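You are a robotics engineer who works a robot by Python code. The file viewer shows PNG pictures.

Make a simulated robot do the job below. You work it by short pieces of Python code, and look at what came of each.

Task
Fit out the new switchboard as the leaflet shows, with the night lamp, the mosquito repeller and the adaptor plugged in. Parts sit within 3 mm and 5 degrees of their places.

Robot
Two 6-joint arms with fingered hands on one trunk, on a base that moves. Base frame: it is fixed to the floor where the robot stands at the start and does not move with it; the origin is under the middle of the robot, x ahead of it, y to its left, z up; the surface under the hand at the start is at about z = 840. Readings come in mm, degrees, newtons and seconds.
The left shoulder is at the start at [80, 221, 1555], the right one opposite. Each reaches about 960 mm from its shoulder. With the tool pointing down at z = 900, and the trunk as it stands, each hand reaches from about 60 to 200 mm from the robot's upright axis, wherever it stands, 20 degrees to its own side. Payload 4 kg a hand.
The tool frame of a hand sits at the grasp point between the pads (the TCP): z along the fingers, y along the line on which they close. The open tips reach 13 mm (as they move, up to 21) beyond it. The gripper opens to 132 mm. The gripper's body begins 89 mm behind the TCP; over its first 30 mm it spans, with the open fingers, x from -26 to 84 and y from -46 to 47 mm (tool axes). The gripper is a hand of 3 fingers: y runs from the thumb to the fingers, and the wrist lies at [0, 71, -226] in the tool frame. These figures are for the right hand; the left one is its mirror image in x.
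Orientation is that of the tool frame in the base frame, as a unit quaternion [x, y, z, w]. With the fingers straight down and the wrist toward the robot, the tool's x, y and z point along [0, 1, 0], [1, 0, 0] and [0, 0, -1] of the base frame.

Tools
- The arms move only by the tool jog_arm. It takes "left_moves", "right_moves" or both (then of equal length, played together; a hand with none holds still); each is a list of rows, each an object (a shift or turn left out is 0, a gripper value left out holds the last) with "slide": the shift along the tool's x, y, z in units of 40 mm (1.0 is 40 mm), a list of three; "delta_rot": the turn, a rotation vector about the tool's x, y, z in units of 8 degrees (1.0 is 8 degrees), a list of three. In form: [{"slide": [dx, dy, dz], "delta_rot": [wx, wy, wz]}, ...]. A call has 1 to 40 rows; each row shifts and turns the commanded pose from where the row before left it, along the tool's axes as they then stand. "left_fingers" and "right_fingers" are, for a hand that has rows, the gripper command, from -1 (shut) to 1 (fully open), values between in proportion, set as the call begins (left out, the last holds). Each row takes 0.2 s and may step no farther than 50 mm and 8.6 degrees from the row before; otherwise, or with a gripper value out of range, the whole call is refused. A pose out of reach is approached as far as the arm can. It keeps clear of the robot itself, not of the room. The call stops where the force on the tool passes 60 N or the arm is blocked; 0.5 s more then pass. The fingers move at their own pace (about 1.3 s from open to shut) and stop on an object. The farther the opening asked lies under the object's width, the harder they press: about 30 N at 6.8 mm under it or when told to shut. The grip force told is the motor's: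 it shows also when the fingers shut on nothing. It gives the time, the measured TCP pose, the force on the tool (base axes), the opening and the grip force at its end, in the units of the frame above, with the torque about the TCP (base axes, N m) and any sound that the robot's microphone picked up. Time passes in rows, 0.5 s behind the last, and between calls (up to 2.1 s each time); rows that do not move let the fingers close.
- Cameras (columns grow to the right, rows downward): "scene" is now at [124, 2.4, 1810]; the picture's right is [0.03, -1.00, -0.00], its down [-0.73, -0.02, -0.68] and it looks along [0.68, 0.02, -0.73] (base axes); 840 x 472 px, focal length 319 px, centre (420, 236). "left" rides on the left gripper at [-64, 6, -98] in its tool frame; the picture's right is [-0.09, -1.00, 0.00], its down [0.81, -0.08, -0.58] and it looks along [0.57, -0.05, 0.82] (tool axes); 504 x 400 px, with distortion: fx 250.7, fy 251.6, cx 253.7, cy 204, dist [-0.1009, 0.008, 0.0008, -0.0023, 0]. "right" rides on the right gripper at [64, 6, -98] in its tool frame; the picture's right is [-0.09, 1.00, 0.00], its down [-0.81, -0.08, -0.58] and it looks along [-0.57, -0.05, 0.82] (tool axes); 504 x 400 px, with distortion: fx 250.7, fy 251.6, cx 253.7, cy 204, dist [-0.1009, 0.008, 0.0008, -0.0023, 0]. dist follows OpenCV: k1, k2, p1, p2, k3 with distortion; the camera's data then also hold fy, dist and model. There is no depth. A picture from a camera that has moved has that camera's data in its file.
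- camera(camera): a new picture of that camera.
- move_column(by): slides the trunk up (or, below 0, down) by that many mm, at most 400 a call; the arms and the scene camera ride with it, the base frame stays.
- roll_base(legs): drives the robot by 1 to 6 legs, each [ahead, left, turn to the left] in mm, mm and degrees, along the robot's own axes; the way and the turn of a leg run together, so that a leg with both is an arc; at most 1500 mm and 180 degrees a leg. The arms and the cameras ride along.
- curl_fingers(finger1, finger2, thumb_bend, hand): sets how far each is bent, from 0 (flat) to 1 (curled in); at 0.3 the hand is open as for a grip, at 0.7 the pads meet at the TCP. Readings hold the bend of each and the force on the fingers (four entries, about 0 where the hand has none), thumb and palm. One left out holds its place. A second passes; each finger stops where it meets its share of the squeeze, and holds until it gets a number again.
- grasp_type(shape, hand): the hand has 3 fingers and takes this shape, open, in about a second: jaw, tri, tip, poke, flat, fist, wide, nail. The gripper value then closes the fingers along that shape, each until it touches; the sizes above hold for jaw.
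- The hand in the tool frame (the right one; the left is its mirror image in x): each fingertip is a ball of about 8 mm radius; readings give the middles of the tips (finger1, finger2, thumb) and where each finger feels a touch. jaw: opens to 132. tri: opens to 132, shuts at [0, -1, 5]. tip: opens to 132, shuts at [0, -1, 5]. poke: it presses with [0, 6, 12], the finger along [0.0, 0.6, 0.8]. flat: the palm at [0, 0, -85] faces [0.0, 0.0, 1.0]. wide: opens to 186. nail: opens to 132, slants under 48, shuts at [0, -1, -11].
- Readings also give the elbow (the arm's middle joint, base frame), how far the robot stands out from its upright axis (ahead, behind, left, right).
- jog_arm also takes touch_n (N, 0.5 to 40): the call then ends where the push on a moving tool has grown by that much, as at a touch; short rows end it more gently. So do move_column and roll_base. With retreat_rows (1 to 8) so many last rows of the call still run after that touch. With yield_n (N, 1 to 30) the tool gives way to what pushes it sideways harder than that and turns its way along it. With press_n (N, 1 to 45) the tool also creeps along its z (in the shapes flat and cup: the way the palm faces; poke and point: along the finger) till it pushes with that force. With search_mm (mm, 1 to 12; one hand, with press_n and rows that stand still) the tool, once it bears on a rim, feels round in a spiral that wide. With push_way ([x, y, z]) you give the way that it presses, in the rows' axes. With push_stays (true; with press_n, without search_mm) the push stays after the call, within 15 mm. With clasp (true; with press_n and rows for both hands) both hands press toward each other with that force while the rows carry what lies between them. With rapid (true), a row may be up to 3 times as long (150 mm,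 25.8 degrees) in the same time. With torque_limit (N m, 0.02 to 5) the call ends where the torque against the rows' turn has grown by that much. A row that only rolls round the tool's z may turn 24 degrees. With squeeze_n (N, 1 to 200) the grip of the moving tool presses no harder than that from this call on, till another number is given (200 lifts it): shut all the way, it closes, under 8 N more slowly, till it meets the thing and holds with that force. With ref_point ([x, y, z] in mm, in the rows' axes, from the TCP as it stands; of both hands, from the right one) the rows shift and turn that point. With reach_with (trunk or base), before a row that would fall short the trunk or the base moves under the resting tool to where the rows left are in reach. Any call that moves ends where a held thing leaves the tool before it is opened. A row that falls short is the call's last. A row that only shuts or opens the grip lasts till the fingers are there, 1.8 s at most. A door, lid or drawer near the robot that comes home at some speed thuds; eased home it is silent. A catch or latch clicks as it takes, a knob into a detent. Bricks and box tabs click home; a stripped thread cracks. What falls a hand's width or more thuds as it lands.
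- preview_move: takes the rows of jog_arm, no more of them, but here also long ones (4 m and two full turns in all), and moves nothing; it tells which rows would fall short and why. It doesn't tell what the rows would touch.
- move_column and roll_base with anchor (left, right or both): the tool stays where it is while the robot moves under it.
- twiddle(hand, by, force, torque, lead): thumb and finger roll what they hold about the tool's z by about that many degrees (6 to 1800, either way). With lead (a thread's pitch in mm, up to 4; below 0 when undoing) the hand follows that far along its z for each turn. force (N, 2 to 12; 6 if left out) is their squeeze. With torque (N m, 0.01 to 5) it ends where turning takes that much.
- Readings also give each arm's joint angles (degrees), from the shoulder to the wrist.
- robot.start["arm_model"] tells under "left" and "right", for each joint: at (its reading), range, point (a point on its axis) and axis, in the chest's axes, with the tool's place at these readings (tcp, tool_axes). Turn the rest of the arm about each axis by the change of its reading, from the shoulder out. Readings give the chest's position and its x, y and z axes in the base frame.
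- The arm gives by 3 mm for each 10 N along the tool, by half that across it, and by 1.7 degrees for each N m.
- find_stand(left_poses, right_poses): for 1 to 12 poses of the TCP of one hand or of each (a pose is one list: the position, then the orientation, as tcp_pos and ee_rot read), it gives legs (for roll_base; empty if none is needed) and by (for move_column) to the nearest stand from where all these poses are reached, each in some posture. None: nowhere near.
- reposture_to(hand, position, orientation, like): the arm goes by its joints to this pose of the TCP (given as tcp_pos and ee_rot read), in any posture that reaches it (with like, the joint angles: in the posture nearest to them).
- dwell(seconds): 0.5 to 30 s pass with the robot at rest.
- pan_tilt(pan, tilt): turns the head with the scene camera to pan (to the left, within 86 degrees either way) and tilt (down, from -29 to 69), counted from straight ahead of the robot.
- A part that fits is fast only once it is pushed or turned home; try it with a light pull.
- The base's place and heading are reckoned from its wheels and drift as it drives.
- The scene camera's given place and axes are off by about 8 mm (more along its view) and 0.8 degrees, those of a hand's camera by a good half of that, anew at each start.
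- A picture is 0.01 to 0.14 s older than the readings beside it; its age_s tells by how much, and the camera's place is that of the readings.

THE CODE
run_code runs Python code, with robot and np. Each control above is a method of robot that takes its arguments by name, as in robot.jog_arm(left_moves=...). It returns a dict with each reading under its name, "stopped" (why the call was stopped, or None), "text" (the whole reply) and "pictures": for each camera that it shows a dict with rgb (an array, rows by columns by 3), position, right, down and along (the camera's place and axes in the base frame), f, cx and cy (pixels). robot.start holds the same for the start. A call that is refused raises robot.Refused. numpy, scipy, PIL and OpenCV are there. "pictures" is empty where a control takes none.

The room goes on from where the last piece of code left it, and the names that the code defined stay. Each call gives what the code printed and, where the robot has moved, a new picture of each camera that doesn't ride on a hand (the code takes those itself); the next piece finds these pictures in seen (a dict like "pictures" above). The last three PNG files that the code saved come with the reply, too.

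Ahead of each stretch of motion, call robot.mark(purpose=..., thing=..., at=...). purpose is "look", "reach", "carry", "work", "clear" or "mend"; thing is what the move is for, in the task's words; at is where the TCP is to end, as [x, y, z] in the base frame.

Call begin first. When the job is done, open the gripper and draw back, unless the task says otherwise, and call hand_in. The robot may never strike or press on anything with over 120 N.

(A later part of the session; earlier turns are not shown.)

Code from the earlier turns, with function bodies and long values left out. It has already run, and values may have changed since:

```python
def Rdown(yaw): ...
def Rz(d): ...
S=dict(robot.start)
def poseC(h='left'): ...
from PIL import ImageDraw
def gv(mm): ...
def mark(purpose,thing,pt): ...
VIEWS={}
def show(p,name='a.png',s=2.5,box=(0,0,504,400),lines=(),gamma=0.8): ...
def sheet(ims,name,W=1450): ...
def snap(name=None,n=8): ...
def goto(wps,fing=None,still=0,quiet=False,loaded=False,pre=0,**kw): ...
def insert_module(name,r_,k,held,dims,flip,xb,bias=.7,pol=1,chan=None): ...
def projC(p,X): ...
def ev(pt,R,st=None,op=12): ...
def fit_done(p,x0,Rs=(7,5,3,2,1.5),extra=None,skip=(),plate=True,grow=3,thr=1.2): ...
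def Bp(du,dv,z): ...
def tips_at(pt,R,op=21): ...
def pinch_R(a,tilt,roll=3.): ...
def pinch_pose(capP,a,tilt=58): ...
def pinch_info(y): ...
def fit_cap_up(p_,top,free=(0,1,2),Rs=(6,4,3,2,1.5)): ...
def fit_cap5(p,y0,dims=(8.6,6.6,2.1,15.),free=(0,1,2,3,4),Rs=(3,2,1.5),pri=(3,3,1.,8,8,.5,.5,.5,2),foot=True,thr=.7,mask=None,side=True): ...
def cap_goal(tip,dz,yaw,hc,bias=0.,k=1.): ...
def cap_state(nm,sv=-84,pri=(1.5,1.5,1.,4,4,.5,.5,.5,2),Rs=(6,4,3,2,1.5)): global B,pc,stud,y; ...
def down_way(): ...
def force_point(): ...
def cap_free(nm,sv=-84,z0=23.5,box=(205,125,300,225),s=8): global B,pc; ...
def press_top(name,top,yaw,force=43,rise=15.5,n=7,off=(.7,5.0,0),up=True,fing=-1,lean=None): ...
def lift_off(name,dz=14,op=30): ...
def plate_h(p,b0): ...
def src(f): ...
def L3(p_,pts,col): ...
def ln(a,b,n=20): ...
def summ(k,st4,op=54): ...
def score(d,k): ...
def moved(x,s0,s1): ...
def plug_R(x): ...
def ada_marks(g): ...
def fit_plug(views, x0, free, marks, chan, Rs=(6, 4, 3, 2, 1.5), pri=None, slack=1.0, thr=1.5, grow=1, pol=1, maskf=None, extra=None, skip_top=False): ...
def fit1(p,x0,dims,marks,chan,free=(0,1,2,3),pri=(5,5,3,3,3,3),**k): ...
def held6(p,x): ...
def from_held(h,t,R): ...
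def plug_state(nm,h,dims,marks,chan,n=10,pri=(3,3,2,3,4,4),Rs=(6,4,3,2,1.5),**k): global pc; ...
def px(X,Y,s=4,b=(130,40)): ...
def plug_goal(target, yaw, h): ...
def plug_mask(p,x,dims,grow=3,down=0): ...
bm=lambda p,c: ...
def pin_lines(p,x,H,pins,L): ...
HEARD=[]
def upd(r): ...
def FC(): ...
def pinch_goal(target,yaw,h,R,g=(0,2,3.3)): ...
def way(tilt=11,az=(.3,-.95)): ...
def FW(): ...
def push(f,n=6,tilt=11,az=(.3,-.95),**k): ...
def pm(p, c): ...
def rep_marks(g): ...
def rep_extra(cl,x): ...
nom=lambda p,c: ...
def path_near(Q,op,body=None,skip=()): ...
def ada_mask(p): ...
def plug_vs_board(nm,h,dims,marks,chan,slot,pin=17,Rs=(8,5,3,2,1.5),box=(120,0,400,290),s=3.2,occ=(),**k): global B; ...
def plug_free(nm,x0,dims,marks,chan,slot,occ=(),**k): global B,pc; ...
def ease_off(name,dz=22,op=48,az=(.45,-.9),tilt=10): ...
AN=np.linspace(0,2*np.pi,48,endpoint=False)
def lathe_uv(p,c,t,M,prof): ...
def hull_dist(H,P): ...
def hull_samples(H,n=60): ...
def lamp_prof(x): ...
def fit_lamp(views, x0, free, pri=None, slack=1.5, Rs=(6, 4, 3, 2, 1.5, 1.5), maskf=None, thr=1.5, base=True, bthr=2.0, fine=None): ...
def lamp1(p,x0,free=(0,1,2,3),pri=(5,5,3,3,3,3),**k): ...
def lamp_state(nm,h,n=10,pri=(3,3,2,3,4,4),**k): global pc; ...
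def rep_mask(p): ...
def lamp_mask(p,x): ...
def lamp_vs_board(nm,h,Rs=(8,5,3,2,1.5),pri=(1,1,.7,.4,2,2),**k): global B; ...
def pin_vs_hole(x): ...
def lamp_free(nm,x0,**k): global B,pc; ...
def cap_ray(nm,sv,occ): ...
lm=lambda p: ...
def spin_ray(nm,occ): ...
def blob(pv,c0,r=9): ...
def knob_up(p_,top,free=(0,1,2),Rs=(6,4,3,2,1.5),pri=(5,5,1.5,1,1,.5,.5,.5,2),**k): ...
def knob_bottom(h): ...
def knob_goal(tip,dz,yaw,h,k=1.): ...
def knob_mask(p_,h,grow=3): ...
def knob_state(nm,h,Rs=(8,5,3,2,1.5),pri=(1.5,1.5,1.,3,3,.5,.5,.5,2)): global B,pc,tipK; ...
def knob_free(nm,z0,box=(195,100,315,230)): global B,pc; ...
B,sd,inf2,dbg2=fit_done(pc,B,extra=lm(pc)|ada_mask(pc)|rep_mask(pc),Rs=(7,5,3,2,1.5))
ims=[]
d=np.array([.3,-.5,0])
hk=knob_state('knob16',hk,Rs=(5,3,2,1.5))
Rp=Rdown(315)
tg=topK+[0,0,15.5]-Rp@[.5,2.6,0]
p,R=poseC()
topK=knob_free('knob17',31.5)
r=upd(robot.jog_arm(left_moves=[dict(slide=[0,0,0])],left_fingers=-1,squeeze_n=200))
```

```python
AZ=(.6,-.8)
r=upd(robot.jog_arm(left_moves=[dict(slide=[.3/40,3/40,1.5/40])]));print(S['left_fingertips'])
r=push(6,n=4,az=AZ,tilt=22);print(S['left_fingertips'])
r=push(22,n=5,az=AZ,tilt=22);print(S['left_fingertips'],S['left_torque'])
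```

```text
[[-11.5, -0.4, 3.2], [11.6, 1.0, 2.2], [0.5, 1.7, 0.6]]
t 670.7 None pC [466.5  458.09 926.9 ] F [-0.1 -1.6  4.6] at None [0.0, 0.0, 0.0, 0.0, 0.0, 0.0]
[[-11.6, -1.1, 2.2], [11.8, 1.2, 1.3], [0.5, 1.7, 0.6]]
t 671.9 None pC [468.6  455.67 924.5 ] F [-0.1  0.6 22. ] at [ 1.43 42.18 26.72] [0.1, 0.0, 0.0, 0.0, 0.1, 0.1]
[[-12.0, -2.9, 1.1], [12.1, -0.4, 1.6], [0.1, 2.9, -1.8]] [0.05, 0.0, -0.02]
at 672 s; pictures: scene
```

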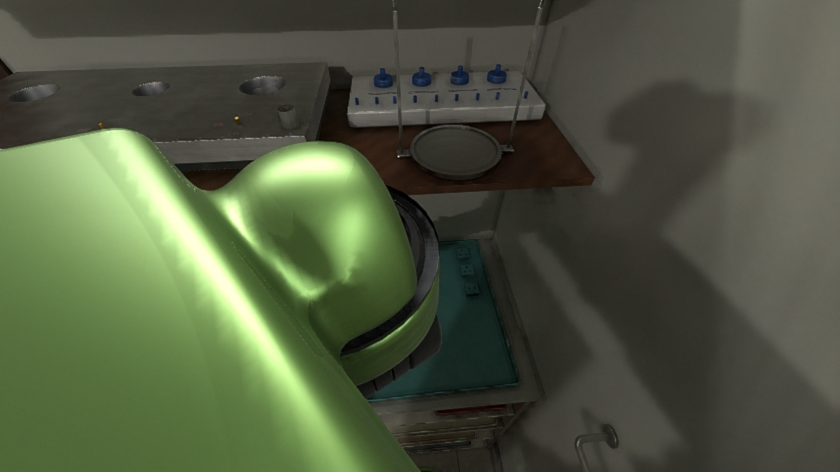

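```python
n0=len(HEARD)
for f in (32,40):
    r=push(f,n=5,az=AZ,tilt=20);print(S['left_fingertips'],S['left_torque'])
    if len(HEARD)>n0 or np.hypot(*FW()[:2])>4: break
```

```text
t 673.1 None pC [468.94 455.3  924.  ] F [-2.1  0.5 32.9] at [ 1.82 41.05 26.22] [0.0, 0.0, 0.0, 0.0, 0.0, 0.0]
[[-11.2, -2.8, 0.6], [11.4, -0.2, 1.2], [0.1, 2.9, -1.8]] [0.07, 0.04, 0.01]
t 674.3 None pC [470.   455.19 922.5 ] F [-2.8  1.8 42. ] at [ 3.63 40.61 24.72] [0.0, 0.1, 0.1, 0.1, 46.3, 0.0]
[[-12.3, -3.1, -0.1], [12.7, -0.8, -0.1], [-0.4, 3.5, -2.1]] [0.07, 0.03, 0.05]
at 674 s; pictures: scene
```

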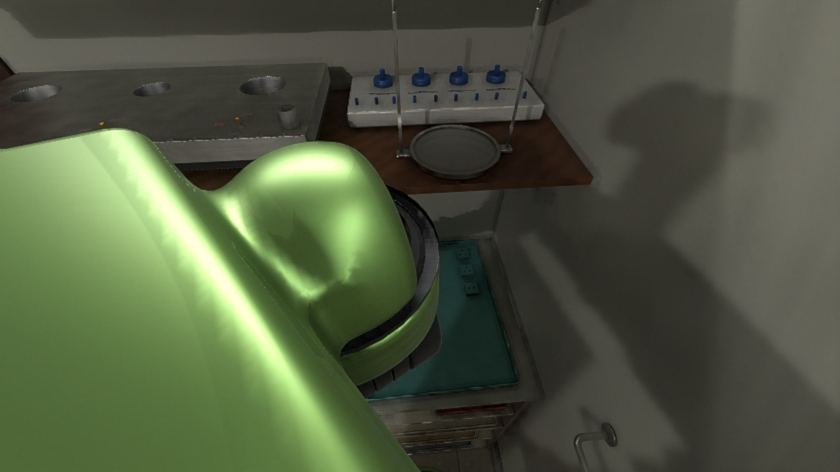

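```python
pc=snap('knob18',n=14)
ims=[]
for nm in ('knob9','knob10','knob11','knob17','knob18'):
    pv=VIEWS[nm];Bv,_,_,_=fit_done(pv,B,extra=lm(pv)|ada_mask(pv)|rep_mask(pv),Rs=(7,5,3,2,1.5))
    sq=np.array([[-21,22.8,11],[21,22.8,11],[21,67.2,11],[-21,67.2,11],[-21,22.8,11]])@Rz(Bv[3]).T+Bv[:3];c_=projC(pv,sq[:1])[0];bx=(int(c_[0])-42,int(c_[1])-10,int(c_[0])+58,int(c_[1])+75)
    cc_=Bv[:3]+Rz(Bv[3])@[.3,45,12]
    im=show(pv,None,4.7,bx,lines=[(projC(pv,np.concatenate([np.linspace(a,b,10) for a,b in zip(sq[:-1],sq[1:])])),(0,255,0)),(projC(pv,np.c_[cc_[0]+14.05*np.cos(AN),cc_[1]+14.05*np.sin(AN),np.full(48,cc_[2])]),(255,0,0))],gamma=.6);ImageDraw.Draw(im).text((4,4),nm,fill=(255,0,0));ims.append(im)
sheet(ims,'a.png')
```

```text
at 674 s; pictures: a.png
```

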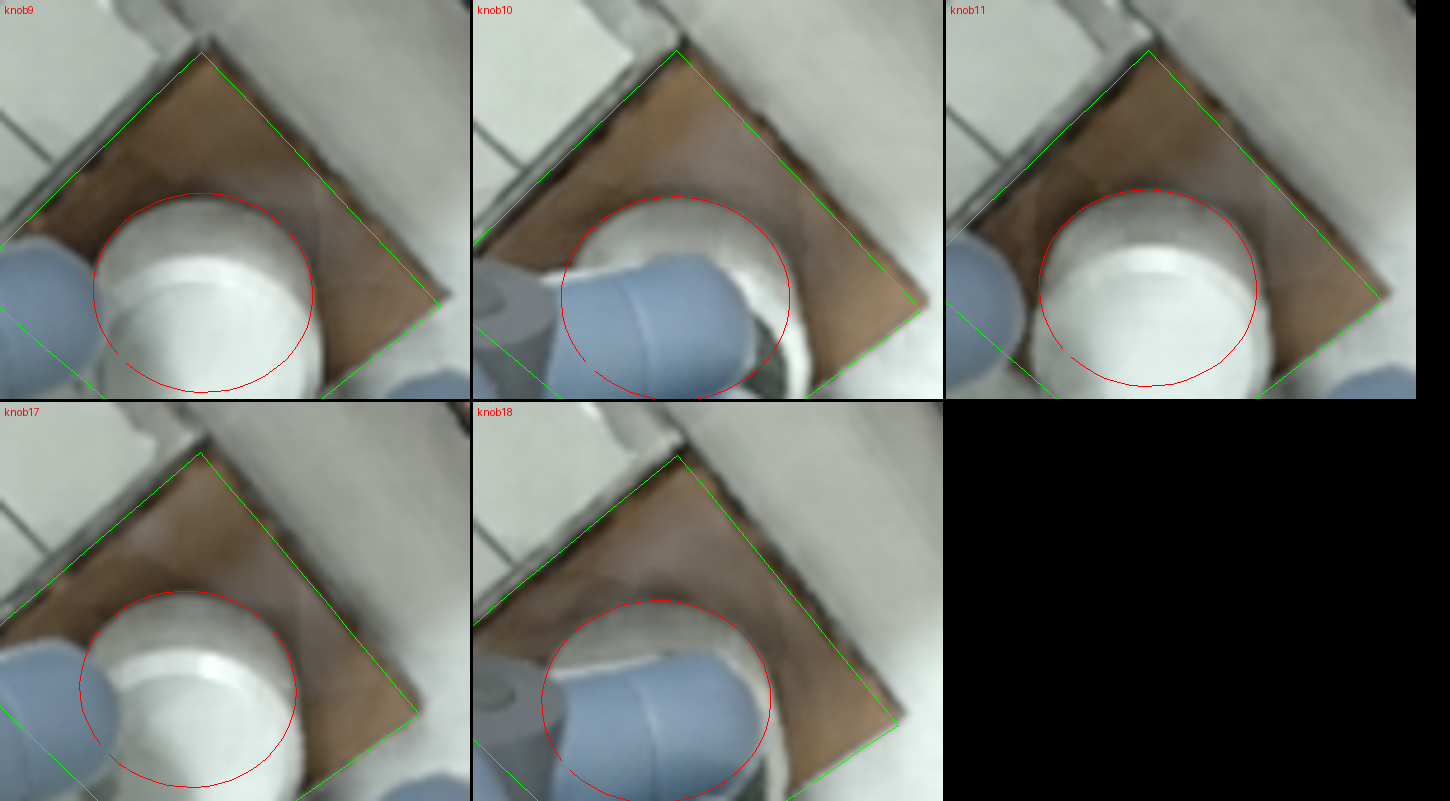

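```python
r=upd(robot.jog_arm(left_moves=[dict(slide=[0,-1.8/40,0])]+[dict(slide=[0,0,0])]*5,press_n=45,push_way=way(14,AZ)));print(r['time_s'],r['stopped'],poseC()[0],FW(),force_point(),S['left_finger forces'],S['left_fingertips']);print(r['text'].split('\n')[-3:])
```

```text
675.7 None [470.01 455.33 922.2 ] [ 0.6 -2.6 47.5] [ 2.46 41.2  24.42] [0.1, 0.1, 0.0, 0.1, 46.8, 0.0] [[-12.3, -3.1, -0.1], [12.7, -0.8, -0.1], [-0.4, 3.5, -2.1]]
['chest position: [662.6, -775.5, 1546.3]', 'chest axes: [[0.9339, -0.3575, 0.0005], [0.3575, 0.9339, 0.0054], [-0.0024, -0.0048, 1.0]]', 'head pan, tilt: [62.1, 47.0]']
at 676 s; pictures: scene
```

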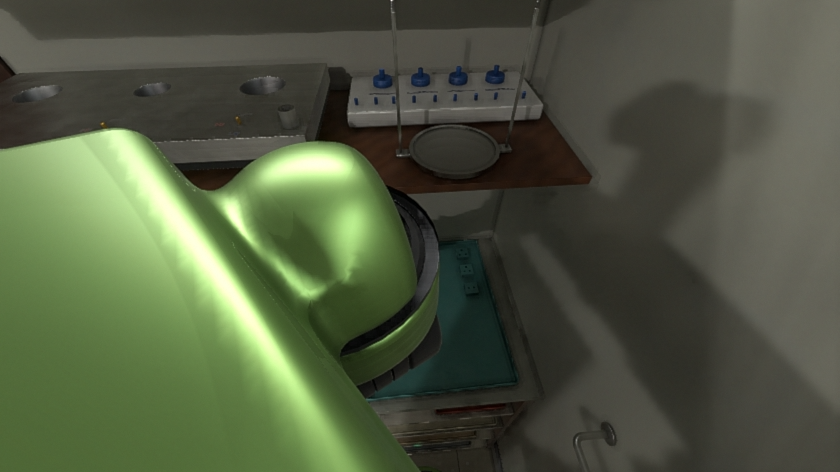

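```python
w=np.array(way(14,AZ))
r=upd(robot.jog_arm(left_moves=[dict(slide=(w*1.8/40).tolist())]*2+[dict(slide=[0,0,0])]*3));print(r['time_s'],r['stopped'],poseC()[0],FW(),force_point(),S['left_finger forces'],S['left_fingertips']);print(r['text'].split('\n')[-2:])
```

```text
676.8 None [467.56 456.21 922.8 ] [ 0.3 -3.9 53.1] [ 0.71 41.68 25.02] [0.0, 0.1, 0.0, 0.0, 51.6, 0.0] [[-12.3, -3.1, -0.1], [12.7, -0.8, -0.1], [-0.4, 3.5, -2.1]]
['chest axes: [[0.9339, -0.3574, 0.0006], [0.3574, 0.9339, 0.0062], [-0.0028, -0.0056, 1.0]]', 'head pan, tilt: [62.1, 47.0]']
at 677 s; pictures: scene
```

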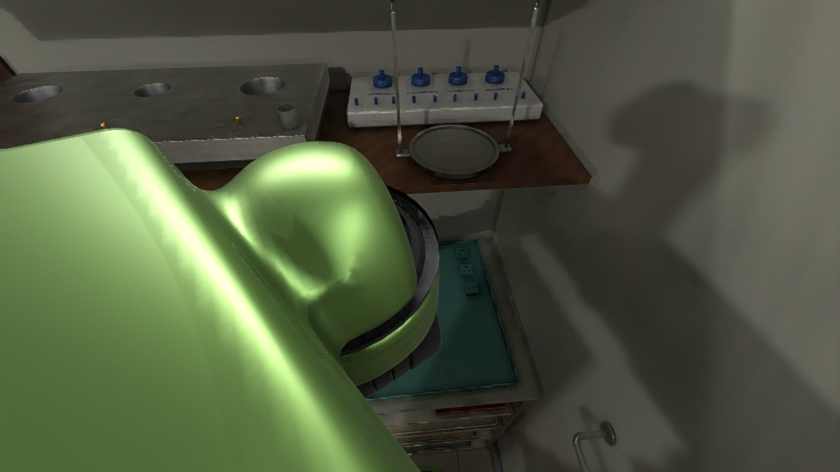

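```python
r=push(25,n=3,az=AZ,tilt=17);r=push(5,n=4,az=AZ,tilt=20)
p,R=poseC();goto([(p+[0,0,3],None,1),(p+[0,0,8],None,1)],loaded=True,quiet=True)
r=upd(robot.jog_arm(left_moves=[dict(slide=[0,0,0])],left_fingers=gv(29)))
topK=knob_free('knob19',30.5);print(HEARD)
c1=robot.camera(camera='left');print(c1['text'][-600:])
```

```text
t 677.9 None pC [467.5  456.42 923.3 ] F [ 1.2 -2.5 29.2] at [ 0.18 42.32 25.52] [0.0, 0.0, 0.0, 0.0, 0.1, 0.1]
t 679.0 None pC [467.29 456.5  924.  ] F [ 1.8 -3.   8.7] at [-1.33 48.05 26.22] [0.0, 0.1, 0.0, 0.1, 0.0, 0.1]
board [466.09 413.41 883.14   0.21] {'n': 122, 'N': 186, 'mad': 0.21, 'inl': 0.97} 
top [-0.03  0.36 30.58] {'n': 94, 'N': 98, 'mad': 0.18, 'inl': 0.91} if centred on the spindle [-0.2   0.16 31.02] in tool [ 1.17 -2.15 17.8 ]
[(570.6, 'heard: snap'), (601.8, 'heard: snap'), (628.5, 'heard: snap'), (653.1, 'heard: snap, pop')]
taken
at 681 s; pictures: scene, a.png
```

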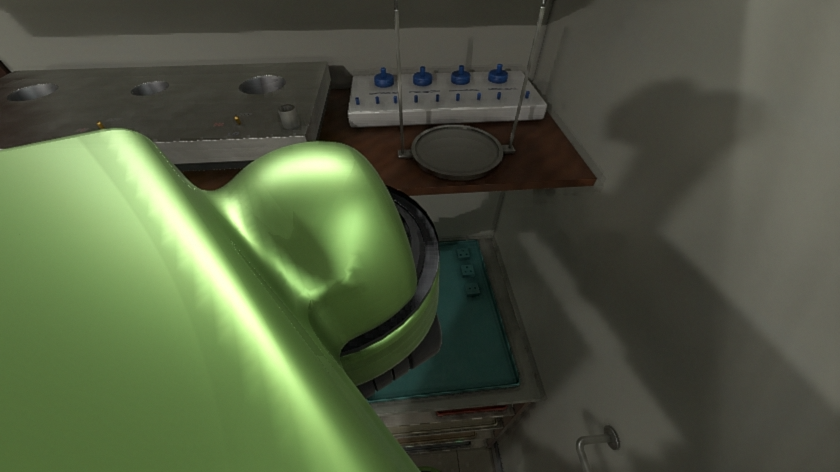

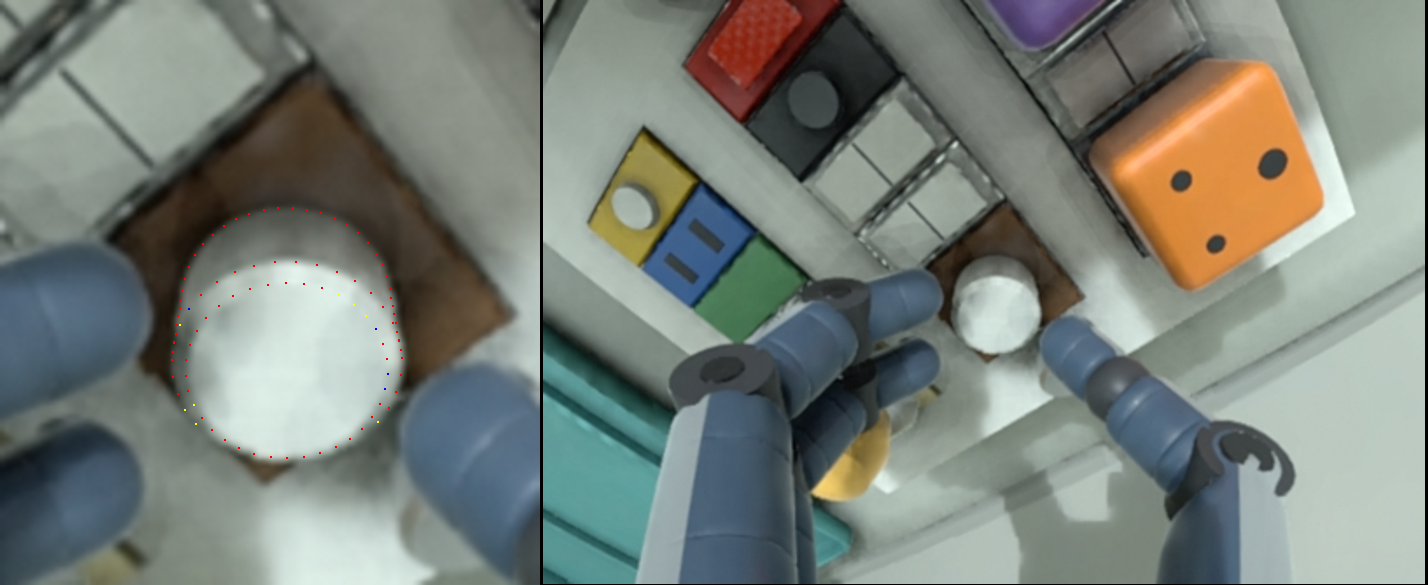

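```python
import linecache
cells={k:v for k,v in linecache.cache.items() if k.startswith('code')};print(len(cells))
def cell(k): return ''.join(cells[k][2]) if len(cells[k])>2 else ''
hits=[k for k in cells if 'regul' in cell(k).lower()];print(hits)
for k in hits[:14]:
    if int(k[4:])<200: print('#####',k);print(cell(k)[:1100])
```

```text
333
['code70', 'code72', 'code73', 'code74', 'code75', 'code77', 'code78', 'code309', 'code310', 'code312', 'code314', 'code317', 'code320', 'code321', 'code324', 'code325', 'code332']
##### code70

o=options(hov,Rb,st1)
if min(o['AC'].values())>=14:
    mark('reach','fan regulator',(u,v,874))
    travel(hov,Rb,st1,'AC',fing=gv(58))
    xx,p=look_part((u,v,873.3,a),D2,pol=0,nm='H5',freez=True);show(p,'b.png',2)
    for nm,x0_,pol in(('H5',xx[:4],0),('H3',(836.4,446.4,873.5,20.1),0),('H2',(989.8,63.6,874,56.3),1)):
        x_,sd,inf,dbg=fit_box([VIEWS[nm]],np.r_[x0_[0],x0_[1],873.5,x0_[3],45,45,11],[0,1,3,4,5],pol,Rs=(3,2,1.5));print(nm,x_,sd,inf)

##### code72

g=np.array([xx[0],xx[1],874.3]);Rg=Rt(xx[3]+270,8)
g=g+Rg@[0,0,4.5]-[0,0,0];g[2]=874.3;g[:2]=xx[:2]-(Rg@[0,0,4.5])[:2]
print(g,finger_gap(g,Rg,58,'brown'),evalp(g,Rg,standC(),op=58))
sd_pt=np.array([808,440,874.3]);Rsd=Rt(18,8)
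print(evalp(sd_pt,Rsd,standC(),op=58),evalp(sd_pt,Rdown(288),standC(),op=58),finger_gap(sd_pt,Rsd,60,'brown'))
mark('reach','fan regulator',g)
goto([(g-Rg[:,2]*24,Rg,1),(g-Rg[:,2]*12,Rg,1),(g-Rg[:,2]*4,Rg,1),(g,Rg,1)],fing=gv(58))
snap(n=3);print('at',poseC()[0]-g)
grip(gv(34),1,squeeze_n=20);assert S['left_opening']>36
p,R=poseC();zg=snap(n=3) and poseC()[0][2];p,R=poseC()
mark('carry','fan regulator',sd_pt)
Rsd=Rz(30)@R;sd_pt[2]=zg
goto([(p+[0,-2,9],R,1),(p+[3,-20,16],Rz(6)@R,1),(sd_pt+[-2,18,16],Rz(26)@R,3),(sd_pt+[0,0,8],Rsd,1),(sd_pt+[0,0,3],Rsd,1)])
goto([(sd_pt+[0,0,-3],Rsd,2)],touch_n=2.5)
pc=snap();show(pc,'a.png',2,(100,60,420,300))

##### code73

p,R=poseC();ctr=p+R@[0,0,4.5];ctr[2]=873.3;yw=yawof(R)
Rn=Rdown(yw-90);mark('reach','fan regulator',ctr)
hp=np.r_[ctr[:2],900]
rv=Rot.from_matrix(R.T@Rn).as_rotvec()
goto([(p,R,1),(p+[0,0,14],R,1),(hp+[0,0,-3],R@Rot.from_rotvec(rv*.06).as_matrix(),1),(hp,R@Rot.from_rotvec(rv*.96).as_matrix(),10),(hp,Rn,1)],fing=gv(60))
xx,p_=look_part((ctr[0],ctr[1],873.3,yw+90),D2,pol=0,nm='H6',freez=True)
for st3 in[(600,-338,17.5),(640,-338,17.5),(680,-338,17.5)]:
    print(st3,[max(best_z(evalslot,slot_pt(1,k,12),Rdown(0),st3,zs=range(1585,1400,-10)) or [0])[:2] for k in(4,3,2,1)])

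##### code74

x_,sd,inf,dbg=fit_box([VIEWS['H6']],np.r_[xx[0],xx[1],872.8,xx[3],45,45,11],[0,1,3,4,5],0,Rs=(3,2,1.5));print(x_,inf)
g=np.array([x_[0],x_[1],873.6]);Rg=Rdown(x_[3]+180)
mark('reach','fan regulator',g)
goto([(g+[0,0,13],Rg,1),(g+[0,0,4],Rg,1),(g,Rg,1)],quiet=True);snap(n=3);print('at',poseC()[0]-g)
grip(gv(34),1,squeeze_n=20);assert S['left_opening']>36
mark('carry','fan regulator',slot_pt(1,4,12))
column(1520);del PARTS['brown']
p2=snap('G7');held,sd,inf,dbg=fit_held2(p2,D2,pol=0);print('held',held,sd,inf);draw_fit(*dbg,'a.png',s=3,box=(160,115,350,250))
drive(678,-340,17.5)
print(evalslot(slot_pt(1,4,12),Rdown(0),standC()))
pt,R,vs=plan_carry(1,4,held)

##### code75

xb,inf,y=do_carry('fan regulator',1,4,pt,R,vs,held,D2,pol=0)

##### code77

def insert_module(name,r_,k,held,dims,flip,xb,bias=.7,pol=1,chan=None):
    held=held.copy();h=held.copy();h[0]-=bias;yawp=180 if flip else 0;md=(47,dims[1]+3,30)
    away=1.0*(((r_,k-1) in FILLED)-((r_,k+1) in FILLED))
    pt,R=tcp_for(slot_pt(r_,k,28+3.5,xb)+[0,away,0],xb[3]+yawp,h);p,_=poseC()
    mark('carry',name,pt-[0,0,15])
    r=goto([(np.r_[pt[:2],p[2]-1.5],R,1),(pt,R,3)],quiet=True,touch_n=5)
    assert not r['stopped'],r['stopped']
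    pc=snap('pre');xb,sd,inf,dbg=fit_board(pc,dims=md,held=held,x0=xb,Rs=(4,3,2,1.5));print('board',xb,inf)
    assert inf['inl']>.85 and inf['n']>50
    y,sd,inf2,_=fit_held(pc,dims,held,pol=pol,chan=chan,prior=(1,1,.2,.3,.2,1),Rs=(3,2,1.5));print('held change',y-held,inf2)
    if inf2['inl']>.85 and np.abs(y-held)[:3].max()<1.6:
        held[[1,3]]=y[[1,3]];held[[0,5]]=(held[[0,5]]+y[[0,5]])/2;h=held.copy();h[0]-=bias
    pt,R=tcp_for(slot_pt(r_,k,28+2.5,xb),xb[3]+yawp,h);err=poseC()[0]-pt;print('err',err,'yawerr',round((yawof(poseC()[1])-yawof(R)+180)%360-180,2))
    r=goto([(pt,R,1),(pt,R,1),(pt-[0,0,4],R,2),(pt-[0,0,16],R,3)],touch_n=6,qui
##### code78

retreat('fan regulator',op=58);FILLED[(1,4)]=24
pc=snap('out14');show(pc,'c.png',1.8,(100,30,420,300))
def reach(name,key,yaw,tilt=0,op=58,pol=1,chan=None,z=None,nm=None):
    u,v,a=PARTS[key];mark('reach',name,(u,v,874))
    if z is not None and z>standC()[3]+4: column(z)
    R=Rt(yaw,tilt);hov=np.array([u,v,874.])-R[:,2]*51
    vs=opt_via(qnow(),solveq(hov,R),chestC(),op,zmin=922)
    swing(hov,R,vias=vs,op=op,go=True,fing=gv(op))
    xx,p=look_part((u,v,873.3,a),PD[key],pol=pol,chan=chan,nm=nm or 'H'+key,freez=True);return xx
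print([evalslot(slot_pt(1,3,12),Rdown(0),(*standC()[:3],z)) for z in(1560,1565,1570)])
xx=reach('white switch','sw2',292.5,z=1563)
at 681 s; pictures: none, as the robot has not moved
```

```python
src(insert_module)
for k in ('code76','code77'): print('#####',k);print(cell(k)[-1800:])
print([k for k in cells if 'pull' in cell(k).lower()])
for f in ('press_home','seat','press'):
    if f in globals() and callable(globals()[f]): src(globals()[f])
```

```text
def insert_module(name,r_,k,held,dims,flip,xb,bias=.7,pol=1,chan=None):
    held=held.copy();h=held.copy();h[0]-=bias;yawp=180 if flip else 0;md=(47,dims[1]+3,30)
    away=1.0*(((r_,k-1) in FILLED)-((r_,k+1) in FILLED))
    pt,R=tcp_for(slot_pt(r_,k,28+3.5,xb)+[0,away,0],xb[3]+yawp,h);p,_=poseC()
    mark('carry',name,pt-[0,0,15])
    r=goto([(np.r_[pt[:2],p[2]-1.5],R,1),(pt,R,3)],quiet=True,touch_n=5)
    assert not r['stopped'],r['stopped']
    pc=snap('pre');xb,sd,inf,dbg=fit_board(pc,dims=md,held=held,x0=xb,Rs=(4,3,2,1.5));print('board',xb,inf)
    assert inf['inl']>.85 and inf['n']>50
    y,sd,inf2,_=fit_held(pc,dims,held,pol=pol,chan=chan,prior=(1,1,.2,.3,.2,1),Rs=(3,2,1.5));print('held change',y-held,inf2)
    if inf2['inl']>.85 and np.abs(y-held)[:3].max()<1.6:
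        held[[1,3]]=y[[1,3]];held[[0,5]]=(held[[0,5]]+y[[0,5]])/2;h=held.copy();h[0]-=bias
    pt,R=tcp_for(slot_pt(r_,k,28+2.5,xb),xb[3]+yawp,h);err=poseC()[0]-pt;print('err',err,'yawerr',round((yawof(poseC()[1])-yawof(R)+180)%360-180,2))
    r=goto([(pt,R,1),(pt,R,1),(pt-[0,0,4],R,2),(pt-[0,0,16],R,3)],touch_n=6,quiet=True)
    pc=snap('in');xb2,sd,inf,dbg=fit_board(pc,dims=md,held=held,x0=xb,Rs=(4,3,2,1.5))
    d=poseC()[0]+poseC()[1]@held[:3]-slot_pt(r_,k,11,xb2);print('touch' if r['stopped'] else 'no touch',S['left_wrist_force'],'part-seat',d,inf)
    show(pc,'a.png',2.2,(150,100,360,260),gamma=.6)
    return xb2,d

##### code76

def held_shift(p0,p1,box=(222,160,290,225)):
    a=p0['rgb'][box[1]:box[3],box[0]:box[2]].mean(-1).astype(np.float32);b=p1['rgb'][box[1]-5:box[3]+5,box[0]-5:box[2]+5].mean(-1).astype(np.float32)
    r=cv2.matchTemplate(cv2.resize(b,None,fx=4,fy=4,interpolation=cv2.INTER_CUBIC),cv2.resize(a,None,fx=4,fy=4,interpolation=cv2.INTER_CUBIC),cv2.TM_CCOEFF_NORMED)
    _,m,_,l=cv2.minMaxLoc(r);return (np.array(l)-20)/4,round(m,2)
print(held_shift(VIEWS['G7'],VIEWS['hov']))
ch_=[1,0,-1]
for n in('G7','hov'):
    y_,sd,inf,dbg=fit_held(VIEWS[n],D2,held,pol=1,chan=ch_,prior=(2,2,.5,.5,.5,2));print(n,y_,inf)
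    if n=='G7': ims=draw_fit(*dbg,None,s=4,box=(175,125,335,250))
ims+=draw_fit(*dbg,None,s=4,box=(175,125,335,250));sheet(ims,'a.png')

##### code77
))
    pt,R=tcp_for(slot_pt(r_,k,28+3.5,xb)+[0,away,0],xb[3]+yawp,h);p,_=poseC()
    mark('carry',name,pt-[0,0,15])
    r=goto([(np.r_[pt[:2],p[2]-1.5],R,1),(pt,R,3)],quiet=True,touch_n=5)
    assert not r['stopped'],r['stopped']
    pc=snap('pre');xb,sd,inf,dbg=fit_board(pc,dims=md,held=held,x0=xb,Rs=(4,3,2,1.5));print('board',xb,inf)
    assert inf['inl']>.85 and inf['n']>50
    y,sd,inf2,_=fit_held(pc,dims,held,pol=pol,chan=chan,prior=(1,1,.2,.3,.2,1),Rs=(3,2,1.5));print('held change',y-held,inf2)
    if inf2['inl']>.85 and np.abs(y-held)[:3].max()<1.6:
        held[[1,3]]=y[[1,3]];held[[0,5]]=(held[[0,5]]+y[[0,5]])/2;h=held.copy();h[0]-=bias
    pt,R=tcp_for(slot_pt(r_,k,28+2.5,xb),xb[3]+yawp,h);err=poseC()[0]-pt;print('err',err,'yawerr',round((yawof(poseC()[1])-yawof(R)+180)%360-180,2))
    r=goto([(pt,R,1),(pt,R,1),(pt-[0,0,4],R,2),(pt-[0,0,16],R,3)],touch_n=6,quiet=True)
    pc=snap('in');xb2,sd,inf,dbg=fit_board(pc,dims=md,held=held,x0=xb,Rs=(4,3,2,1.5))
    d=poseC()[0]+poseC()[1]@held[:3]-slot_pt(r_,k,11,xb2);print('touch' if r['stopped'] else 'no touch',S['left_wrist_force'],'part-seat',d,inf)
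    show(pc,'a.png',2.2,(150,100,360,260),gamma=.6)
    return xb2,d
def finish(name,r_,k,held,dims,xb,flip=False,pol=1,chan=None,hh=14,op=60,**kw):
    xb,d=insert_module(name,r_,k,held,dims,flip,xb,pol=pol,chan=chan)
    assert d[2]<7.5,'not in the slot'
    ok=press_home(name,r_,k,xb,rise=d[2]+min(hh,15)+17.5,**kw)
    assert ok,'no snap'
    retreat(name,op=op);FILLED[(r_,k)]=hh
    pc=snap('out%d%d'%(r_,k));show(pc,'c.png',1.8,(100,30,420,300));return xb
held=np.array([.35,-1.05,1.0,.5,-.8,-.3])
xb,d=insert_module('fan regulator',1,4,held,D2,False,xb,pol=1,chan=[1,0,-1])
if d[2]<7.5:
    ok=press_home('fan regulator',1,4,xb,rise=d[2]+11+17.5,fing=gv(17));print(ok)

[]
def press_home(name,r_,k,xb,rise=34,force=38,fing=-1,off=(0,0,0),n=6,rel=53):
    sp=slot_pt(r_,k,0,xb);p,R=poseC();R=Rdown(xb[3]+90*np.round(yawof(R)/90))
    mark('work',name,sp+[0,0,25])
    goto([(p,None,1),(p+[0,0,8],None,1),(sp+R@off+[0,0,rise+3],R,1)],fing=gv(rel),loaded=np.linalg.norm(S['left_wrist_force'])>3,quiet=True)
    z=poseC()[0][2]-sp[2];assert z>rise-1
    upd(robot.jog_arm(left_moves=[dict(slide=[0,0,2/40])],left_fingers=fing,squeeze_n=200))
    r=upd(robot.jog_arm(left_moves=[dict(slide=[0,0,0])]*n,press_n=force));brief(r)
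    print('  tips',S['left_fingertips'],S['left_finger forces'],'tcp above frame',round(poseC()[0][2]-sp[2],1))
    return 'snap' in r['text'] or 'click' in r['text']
at 681 s; pictures: none, as the robot has not moved
```

```python
Rg=Rdown(318);gK=topK-Rg@[.6,1.6,-.6];mark('mend','regulator with knob',gK)
goto([(gK+[0,0,18],Rg,1),(gK,None,4)],fing=gv(27.5),touch_n=3)
topK=knob_free('knob20',30.5,box=(195,115,315,245));print(S['left_finger forces'],FW())
r=upd(robot.jog_arm(left_moves=[dict(slide=[0,0,0])]*4,left_fingers=-1,squeeze_n=13));print(FW(),S['left_finger forces'],S['left_opening'],S['left_touch'])
hk=knob_state('knob21',[.5,1.7,-1,0,0],Rs=(5,3,2,1.5),pri=(1.5,1.5,1.5,4,4,.5,.5,.5,2))
r=upd(robot.jog_arm(left_moves=[dict(slide=[0,0,-.7/40])]*3+[dict(slide=[0,0,0])]*3));print(FW(),FC(),S['left_finger forces'])
hk=knob_state('knob22',hk,Rs=(5,3,2,1.5))
```

```text
t 682.7 stop None pC [465.02 459.98 914.3 ] q [94.1, 37.7, 0.0, 36.1, -23.0, -38.2, -144.5] F [-0.5, -1.1, -0.2] T [0.01, 0.03, 0.02] open 27.6 grip 0.1 stand [ 777.45 -342.2    21.99 1545.1 ]
board [466.11 414.56 882.91   0.2 ] {'n': 106, 'N': 186, 'mad': 0.17, 'inl': 0.94} 
top [ 0.23  0.78 29.8 ] {'n': 92, 'N': 98, 'mad': 0.14, 'inl': 0.95} if centred on the spindle [-0.25  0.21 30.88] in tool [ 0.79  2.47 -0.25]
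[0.1, 0.1, 0.0, 0.1, 0.1, 0.0] [ 0.4 -1.1 -0.2]
[-0.2 -1.1  0.7] [6.4, 7.2, 0.1, 0.0, 12.3, 0.0] 20.9 [[-7.8, 13.8, 3.9], [8.6, 14.3, 5.0], [1.3, -10.6, 2.4]]
knob [ 1.01  2.44 -1.6   0.28 -0.84] {'n': 74, 'N': 98, 'mad': 0.15, 'inl': 0.93}
board [466.22 414.59 882.97   0.19] [0.06 0.05 0.08 0.05] {'n': 110, 'N': 186, 'mad': 0.17, 'inl': 0.94}
bottom-tip [ 0.32  1.05 -7.77] lean [0.8  0.62] [6.4, 7.2, 0.1, 0.0, 12.3, 0.0] [-0.2 -1.1  0.7]
[ 1.   0.2 -0.4] [ 0.1 -0.1 -0.9] [6.3, 7.2, 0.1, 0.1, 12.5, 0.0]
knob [ 0.85  2.35 -1.56  0.26 -0.82] {'n': 75, 'N': 98, 'mad': 0.16, 'inl': 0.93}
board [466.57 413.27 883.92   0.16] [0.06 0.05 0.08 0.05] {'n': 110, 'N': 186, 'mad': 0.15, 'inl': 0.95}
bottom-tip [ 0.35  0.7  -7.18] lean [0.73 0.58] [6.3, 7.2, 0.1, 0.1, 12.5, 0.0] [ 1.   0.2 -0.4]
at 685 s; pictures: scene, a.png
```

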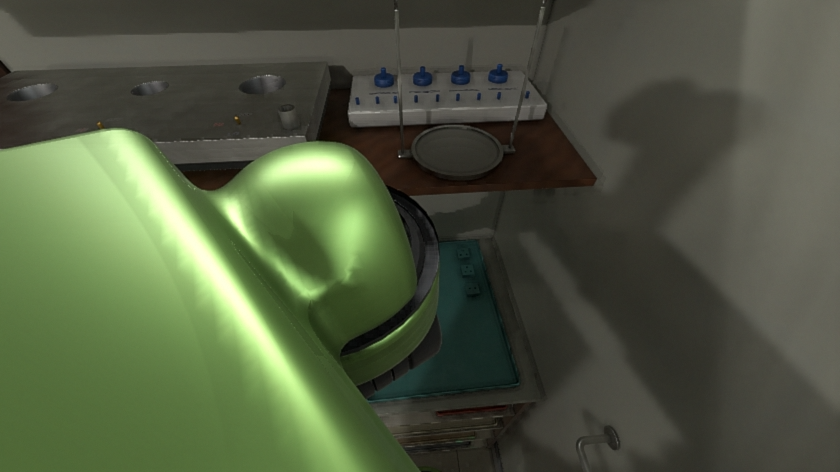

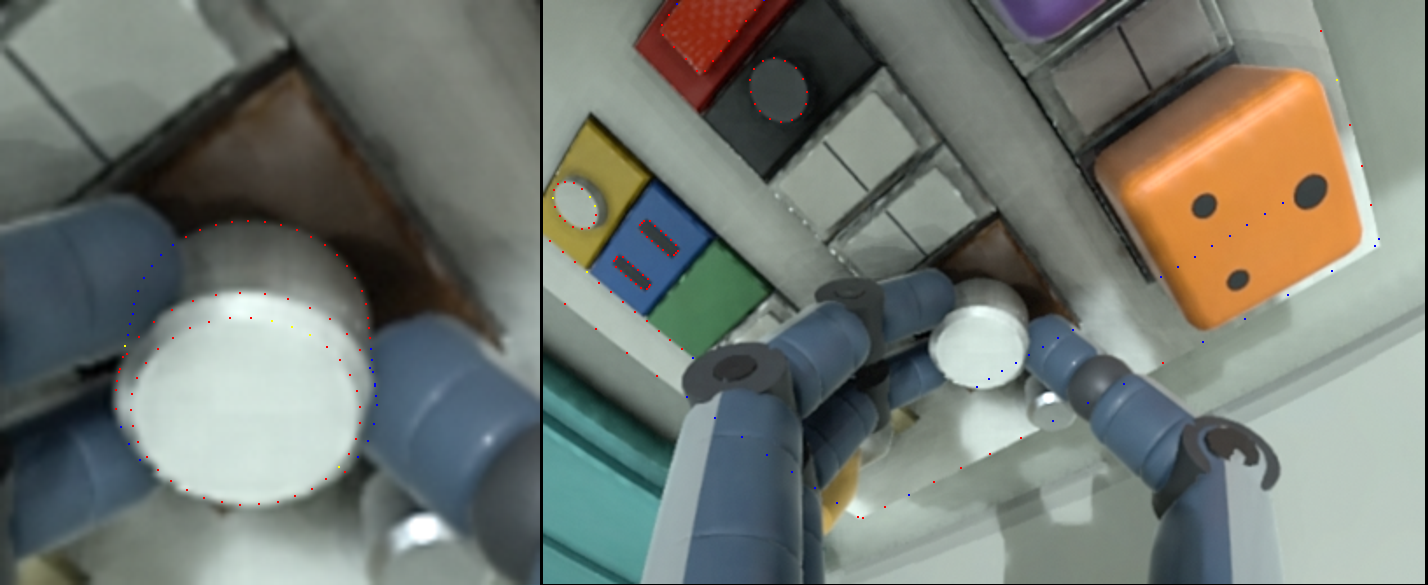

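```python
p,R=poseC();mark('mend','regulator with knob',p+[0,0,19])
r=goto([(p+[0,0,19],None,4)],touch_n=5);print(FW())
hk=knob_state('knob23',hk,Rs=(6,5,3,2,1.5));show(pc,'b.png',7,(195,105,325,200),gamma=.6);None
```

```text
t 686.7 stop None pC [464.97 460.62 934.2 ] q [94.0, 35.1, 0.0, 44.5, -20.6, -43.5, -147.7] F [-0.5, -0.9, 0.0] T [0.01, 0.03, 0.0] open 20.4 grip 13.1 stand [ 777.45 -342.2    21.99 1545.1 ]
[ 0.2 -1.   0. ]
knob [ 0.76  2.4  -1.65  0.34 -1.31] {'n': 75, 'N': 98, 'mad': 0.17, 'inl': 0.93}
board [466.07 414.45 883.32   0.1 ] [0.06 0.05 0.08 0.05] {'n': 124, 'N': 186, 'mad': 0.15, 'inl': 0.94}
bottom-tip [ 0.72 -0.11 13.37] lean [1.18 0.86] [6.7, 7.3, 0.0, 0.1, 12.5, 0.0] [ 0.2 -1.   0. ]
at 687 s; pictures: scene, a.png, b.png
```

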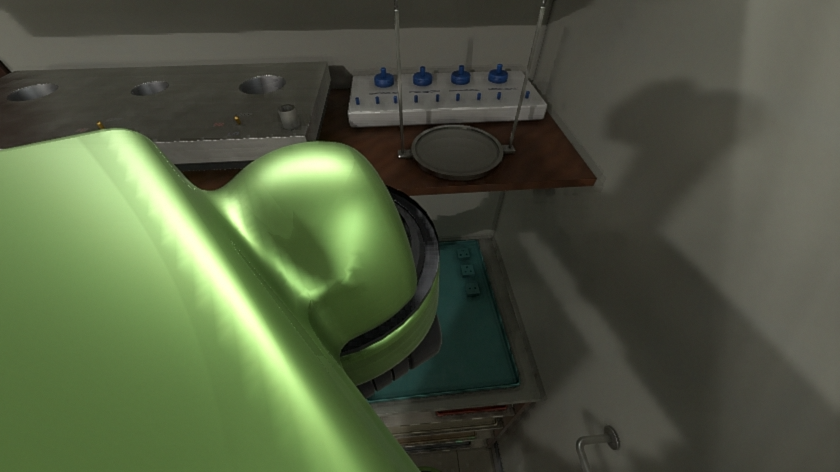

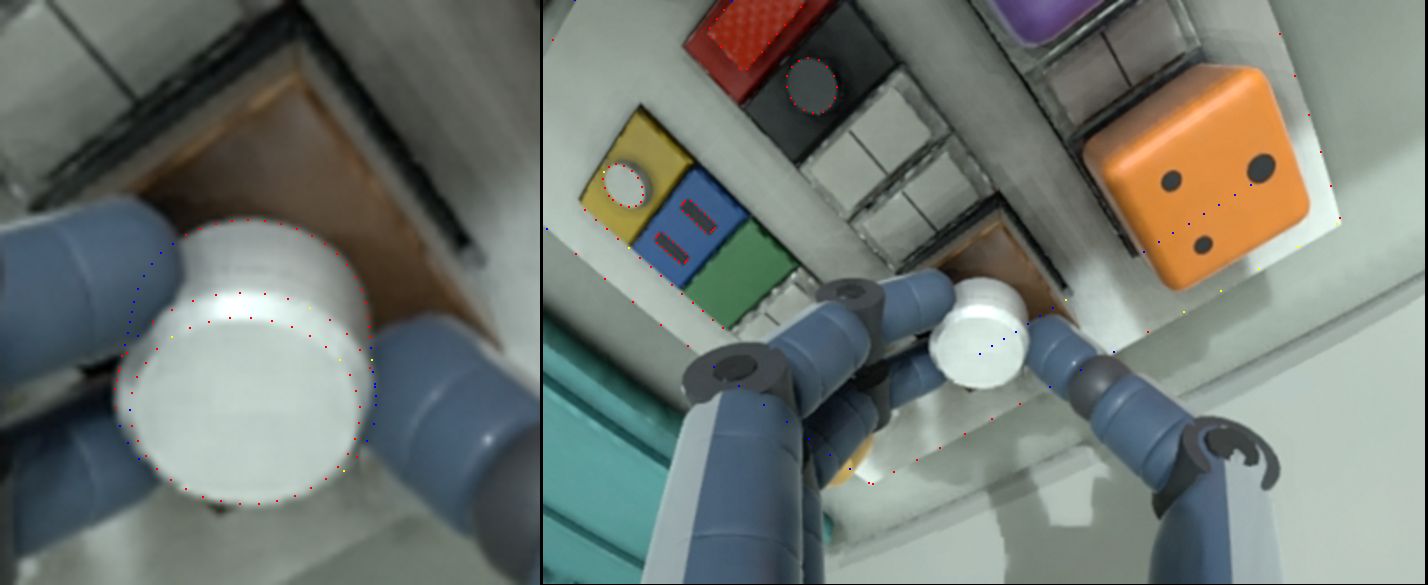

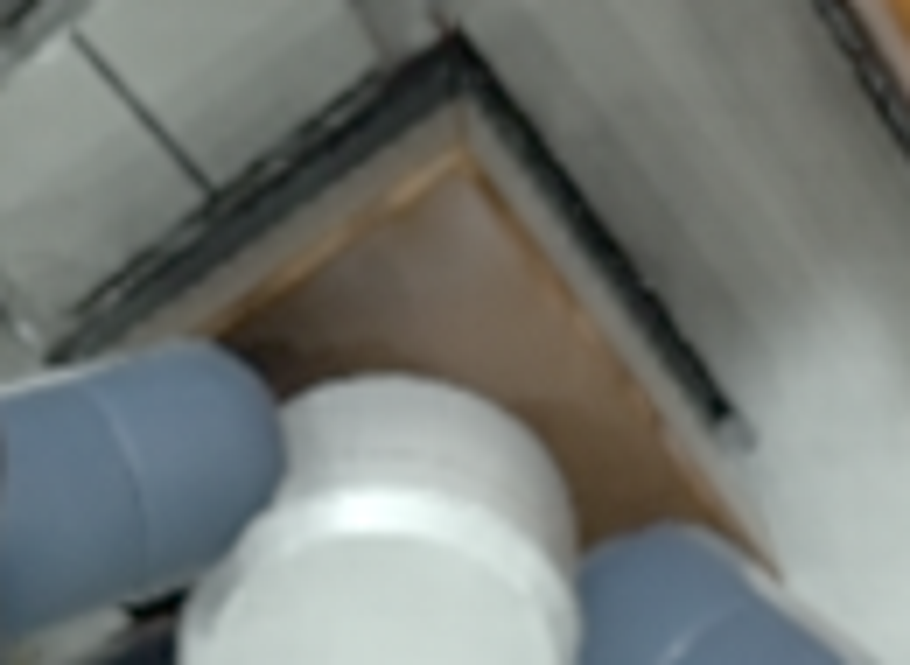

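```python
p,R=poseC();d=np.array([-.35,.4,0]);mark('mend','regulator with knob',p+d-[0,0,22])
r=goto([(p+d-[0,0,2],None,1),(p+d-[0,0,22.5],None,9)],touch_n=4);print(FW())
hk=knob_state('knob24',hk,Rs=(6,5,3,2,1.5))
```

```text
t 689.1 stop None pC [464.73 459.71 913.2 ] q [94.0, 38.0, 0.0, 35.3, -23.4, -37.7, -144.1] F [-0.3, -0.8, 2.9] T [-0.01, 0.0, 0.03] open 19.5 grip 13.5 stand [ 777.45 -342.2    21.99 1546.6 ]
[ 0.3 -0.8  2.9]
knob [ 0.95  1.72 -1.66 -1.07 -0.83] {'n': 76, 'N': 98, 'mad': 0.15, 'inl': 0.93}
board [465.04 414.69 882.11   0.26] [0.06 0.05 0.08 0.05] {'n': 109, 'N': 186, 'mad': 0.19, 'inl': 0.93}
bottom-tip [ 0.15  1.16 -8.14] lean [-0.05  1.5 ] [6.4, 8.1, 0.0, 0.1, 12.1, 0.0] [ 0.3 -0.8  2.9]
at 689 s; pictures: scene, a.png
```

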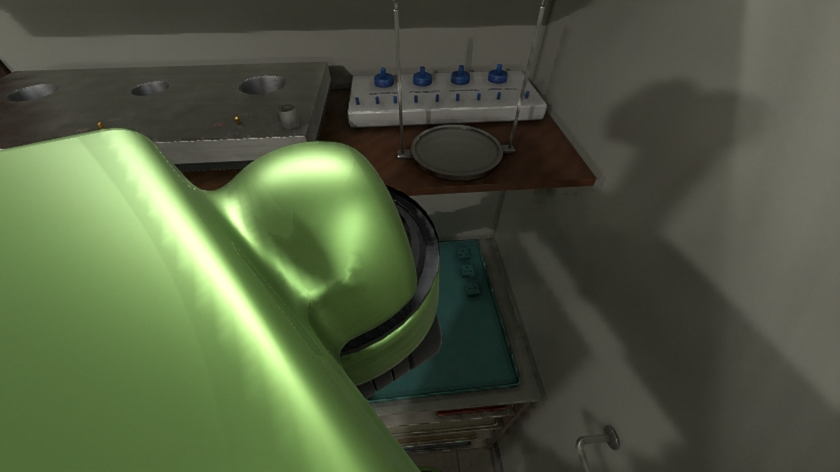

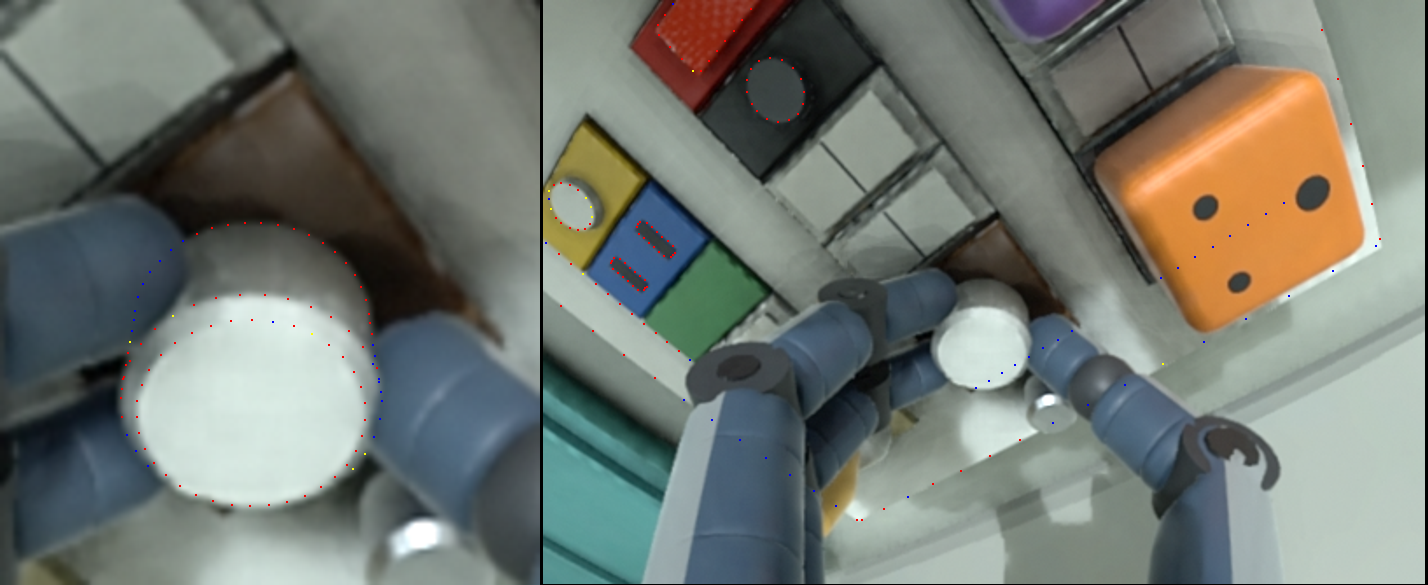

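```python
p,R=poseC();topK=p+R@hk[:3];Rp=Rdown(315);tg=Bp(.3,45,31.6)+[0,0,15.5]-Rp@[.5,4.5,0]
mark('mend','regulator with knob',tg-[0,0,4])
goto([(p+[0,0,.8],None,1)],loaded=True,quiet=True)
p,R=poseC();goto([(p+[0,0,2],None,1),(p+[0,0,12],None,1),(tg+[0,0,3.5],Rp,1)],fing=gv(27),pre=1,squeeze_n=200)
topK=knob_free('knob25',31.5)
r=upd(robot.jog_arm(left_moves=[dict(slide=[0,0,0])],left_fingers=-1,squeeze_n=200));print(S['left_fingertips'],S['left_finger forces'],FW(),r['time_s'])
```

```text
t 691.9 stop None pC [460.76 465.17 931.8 ] q [94.7, 36.3, 0.0, 41.8, -18.1, -40.6, -151.5] F [-0.3, 0.4, 0.3] T [0.01, 0.03, 0.0] open 26.6 grip 0.0 stand [ 777.45 -342.2    21.99 1546.3 ]
board [465.04 414.31 883.47   0.13] {'n': 125, 'N': 186, 'mad': 0.19, 'inl': 0.92} 
top [ 0.37  0.52 30.65] {'n': 70, 'N': 98, 'mad': 0.27, 'inl': 0.89} if centred on the spindle [-0.09  0.1  31.7 ] in tool [ 0.54  8.64 17.68]
[[-11.3, 0.5, 3.0], [12.5, 3.1, 2.7], [0.3, -0.6, 0.1]] [0.0, 0.0, 0.0, 0.0, 0.0, 0.1] [-0.2 -0.3 -0.3] 693.5
at 694 s; pictures: scene, a.png
```

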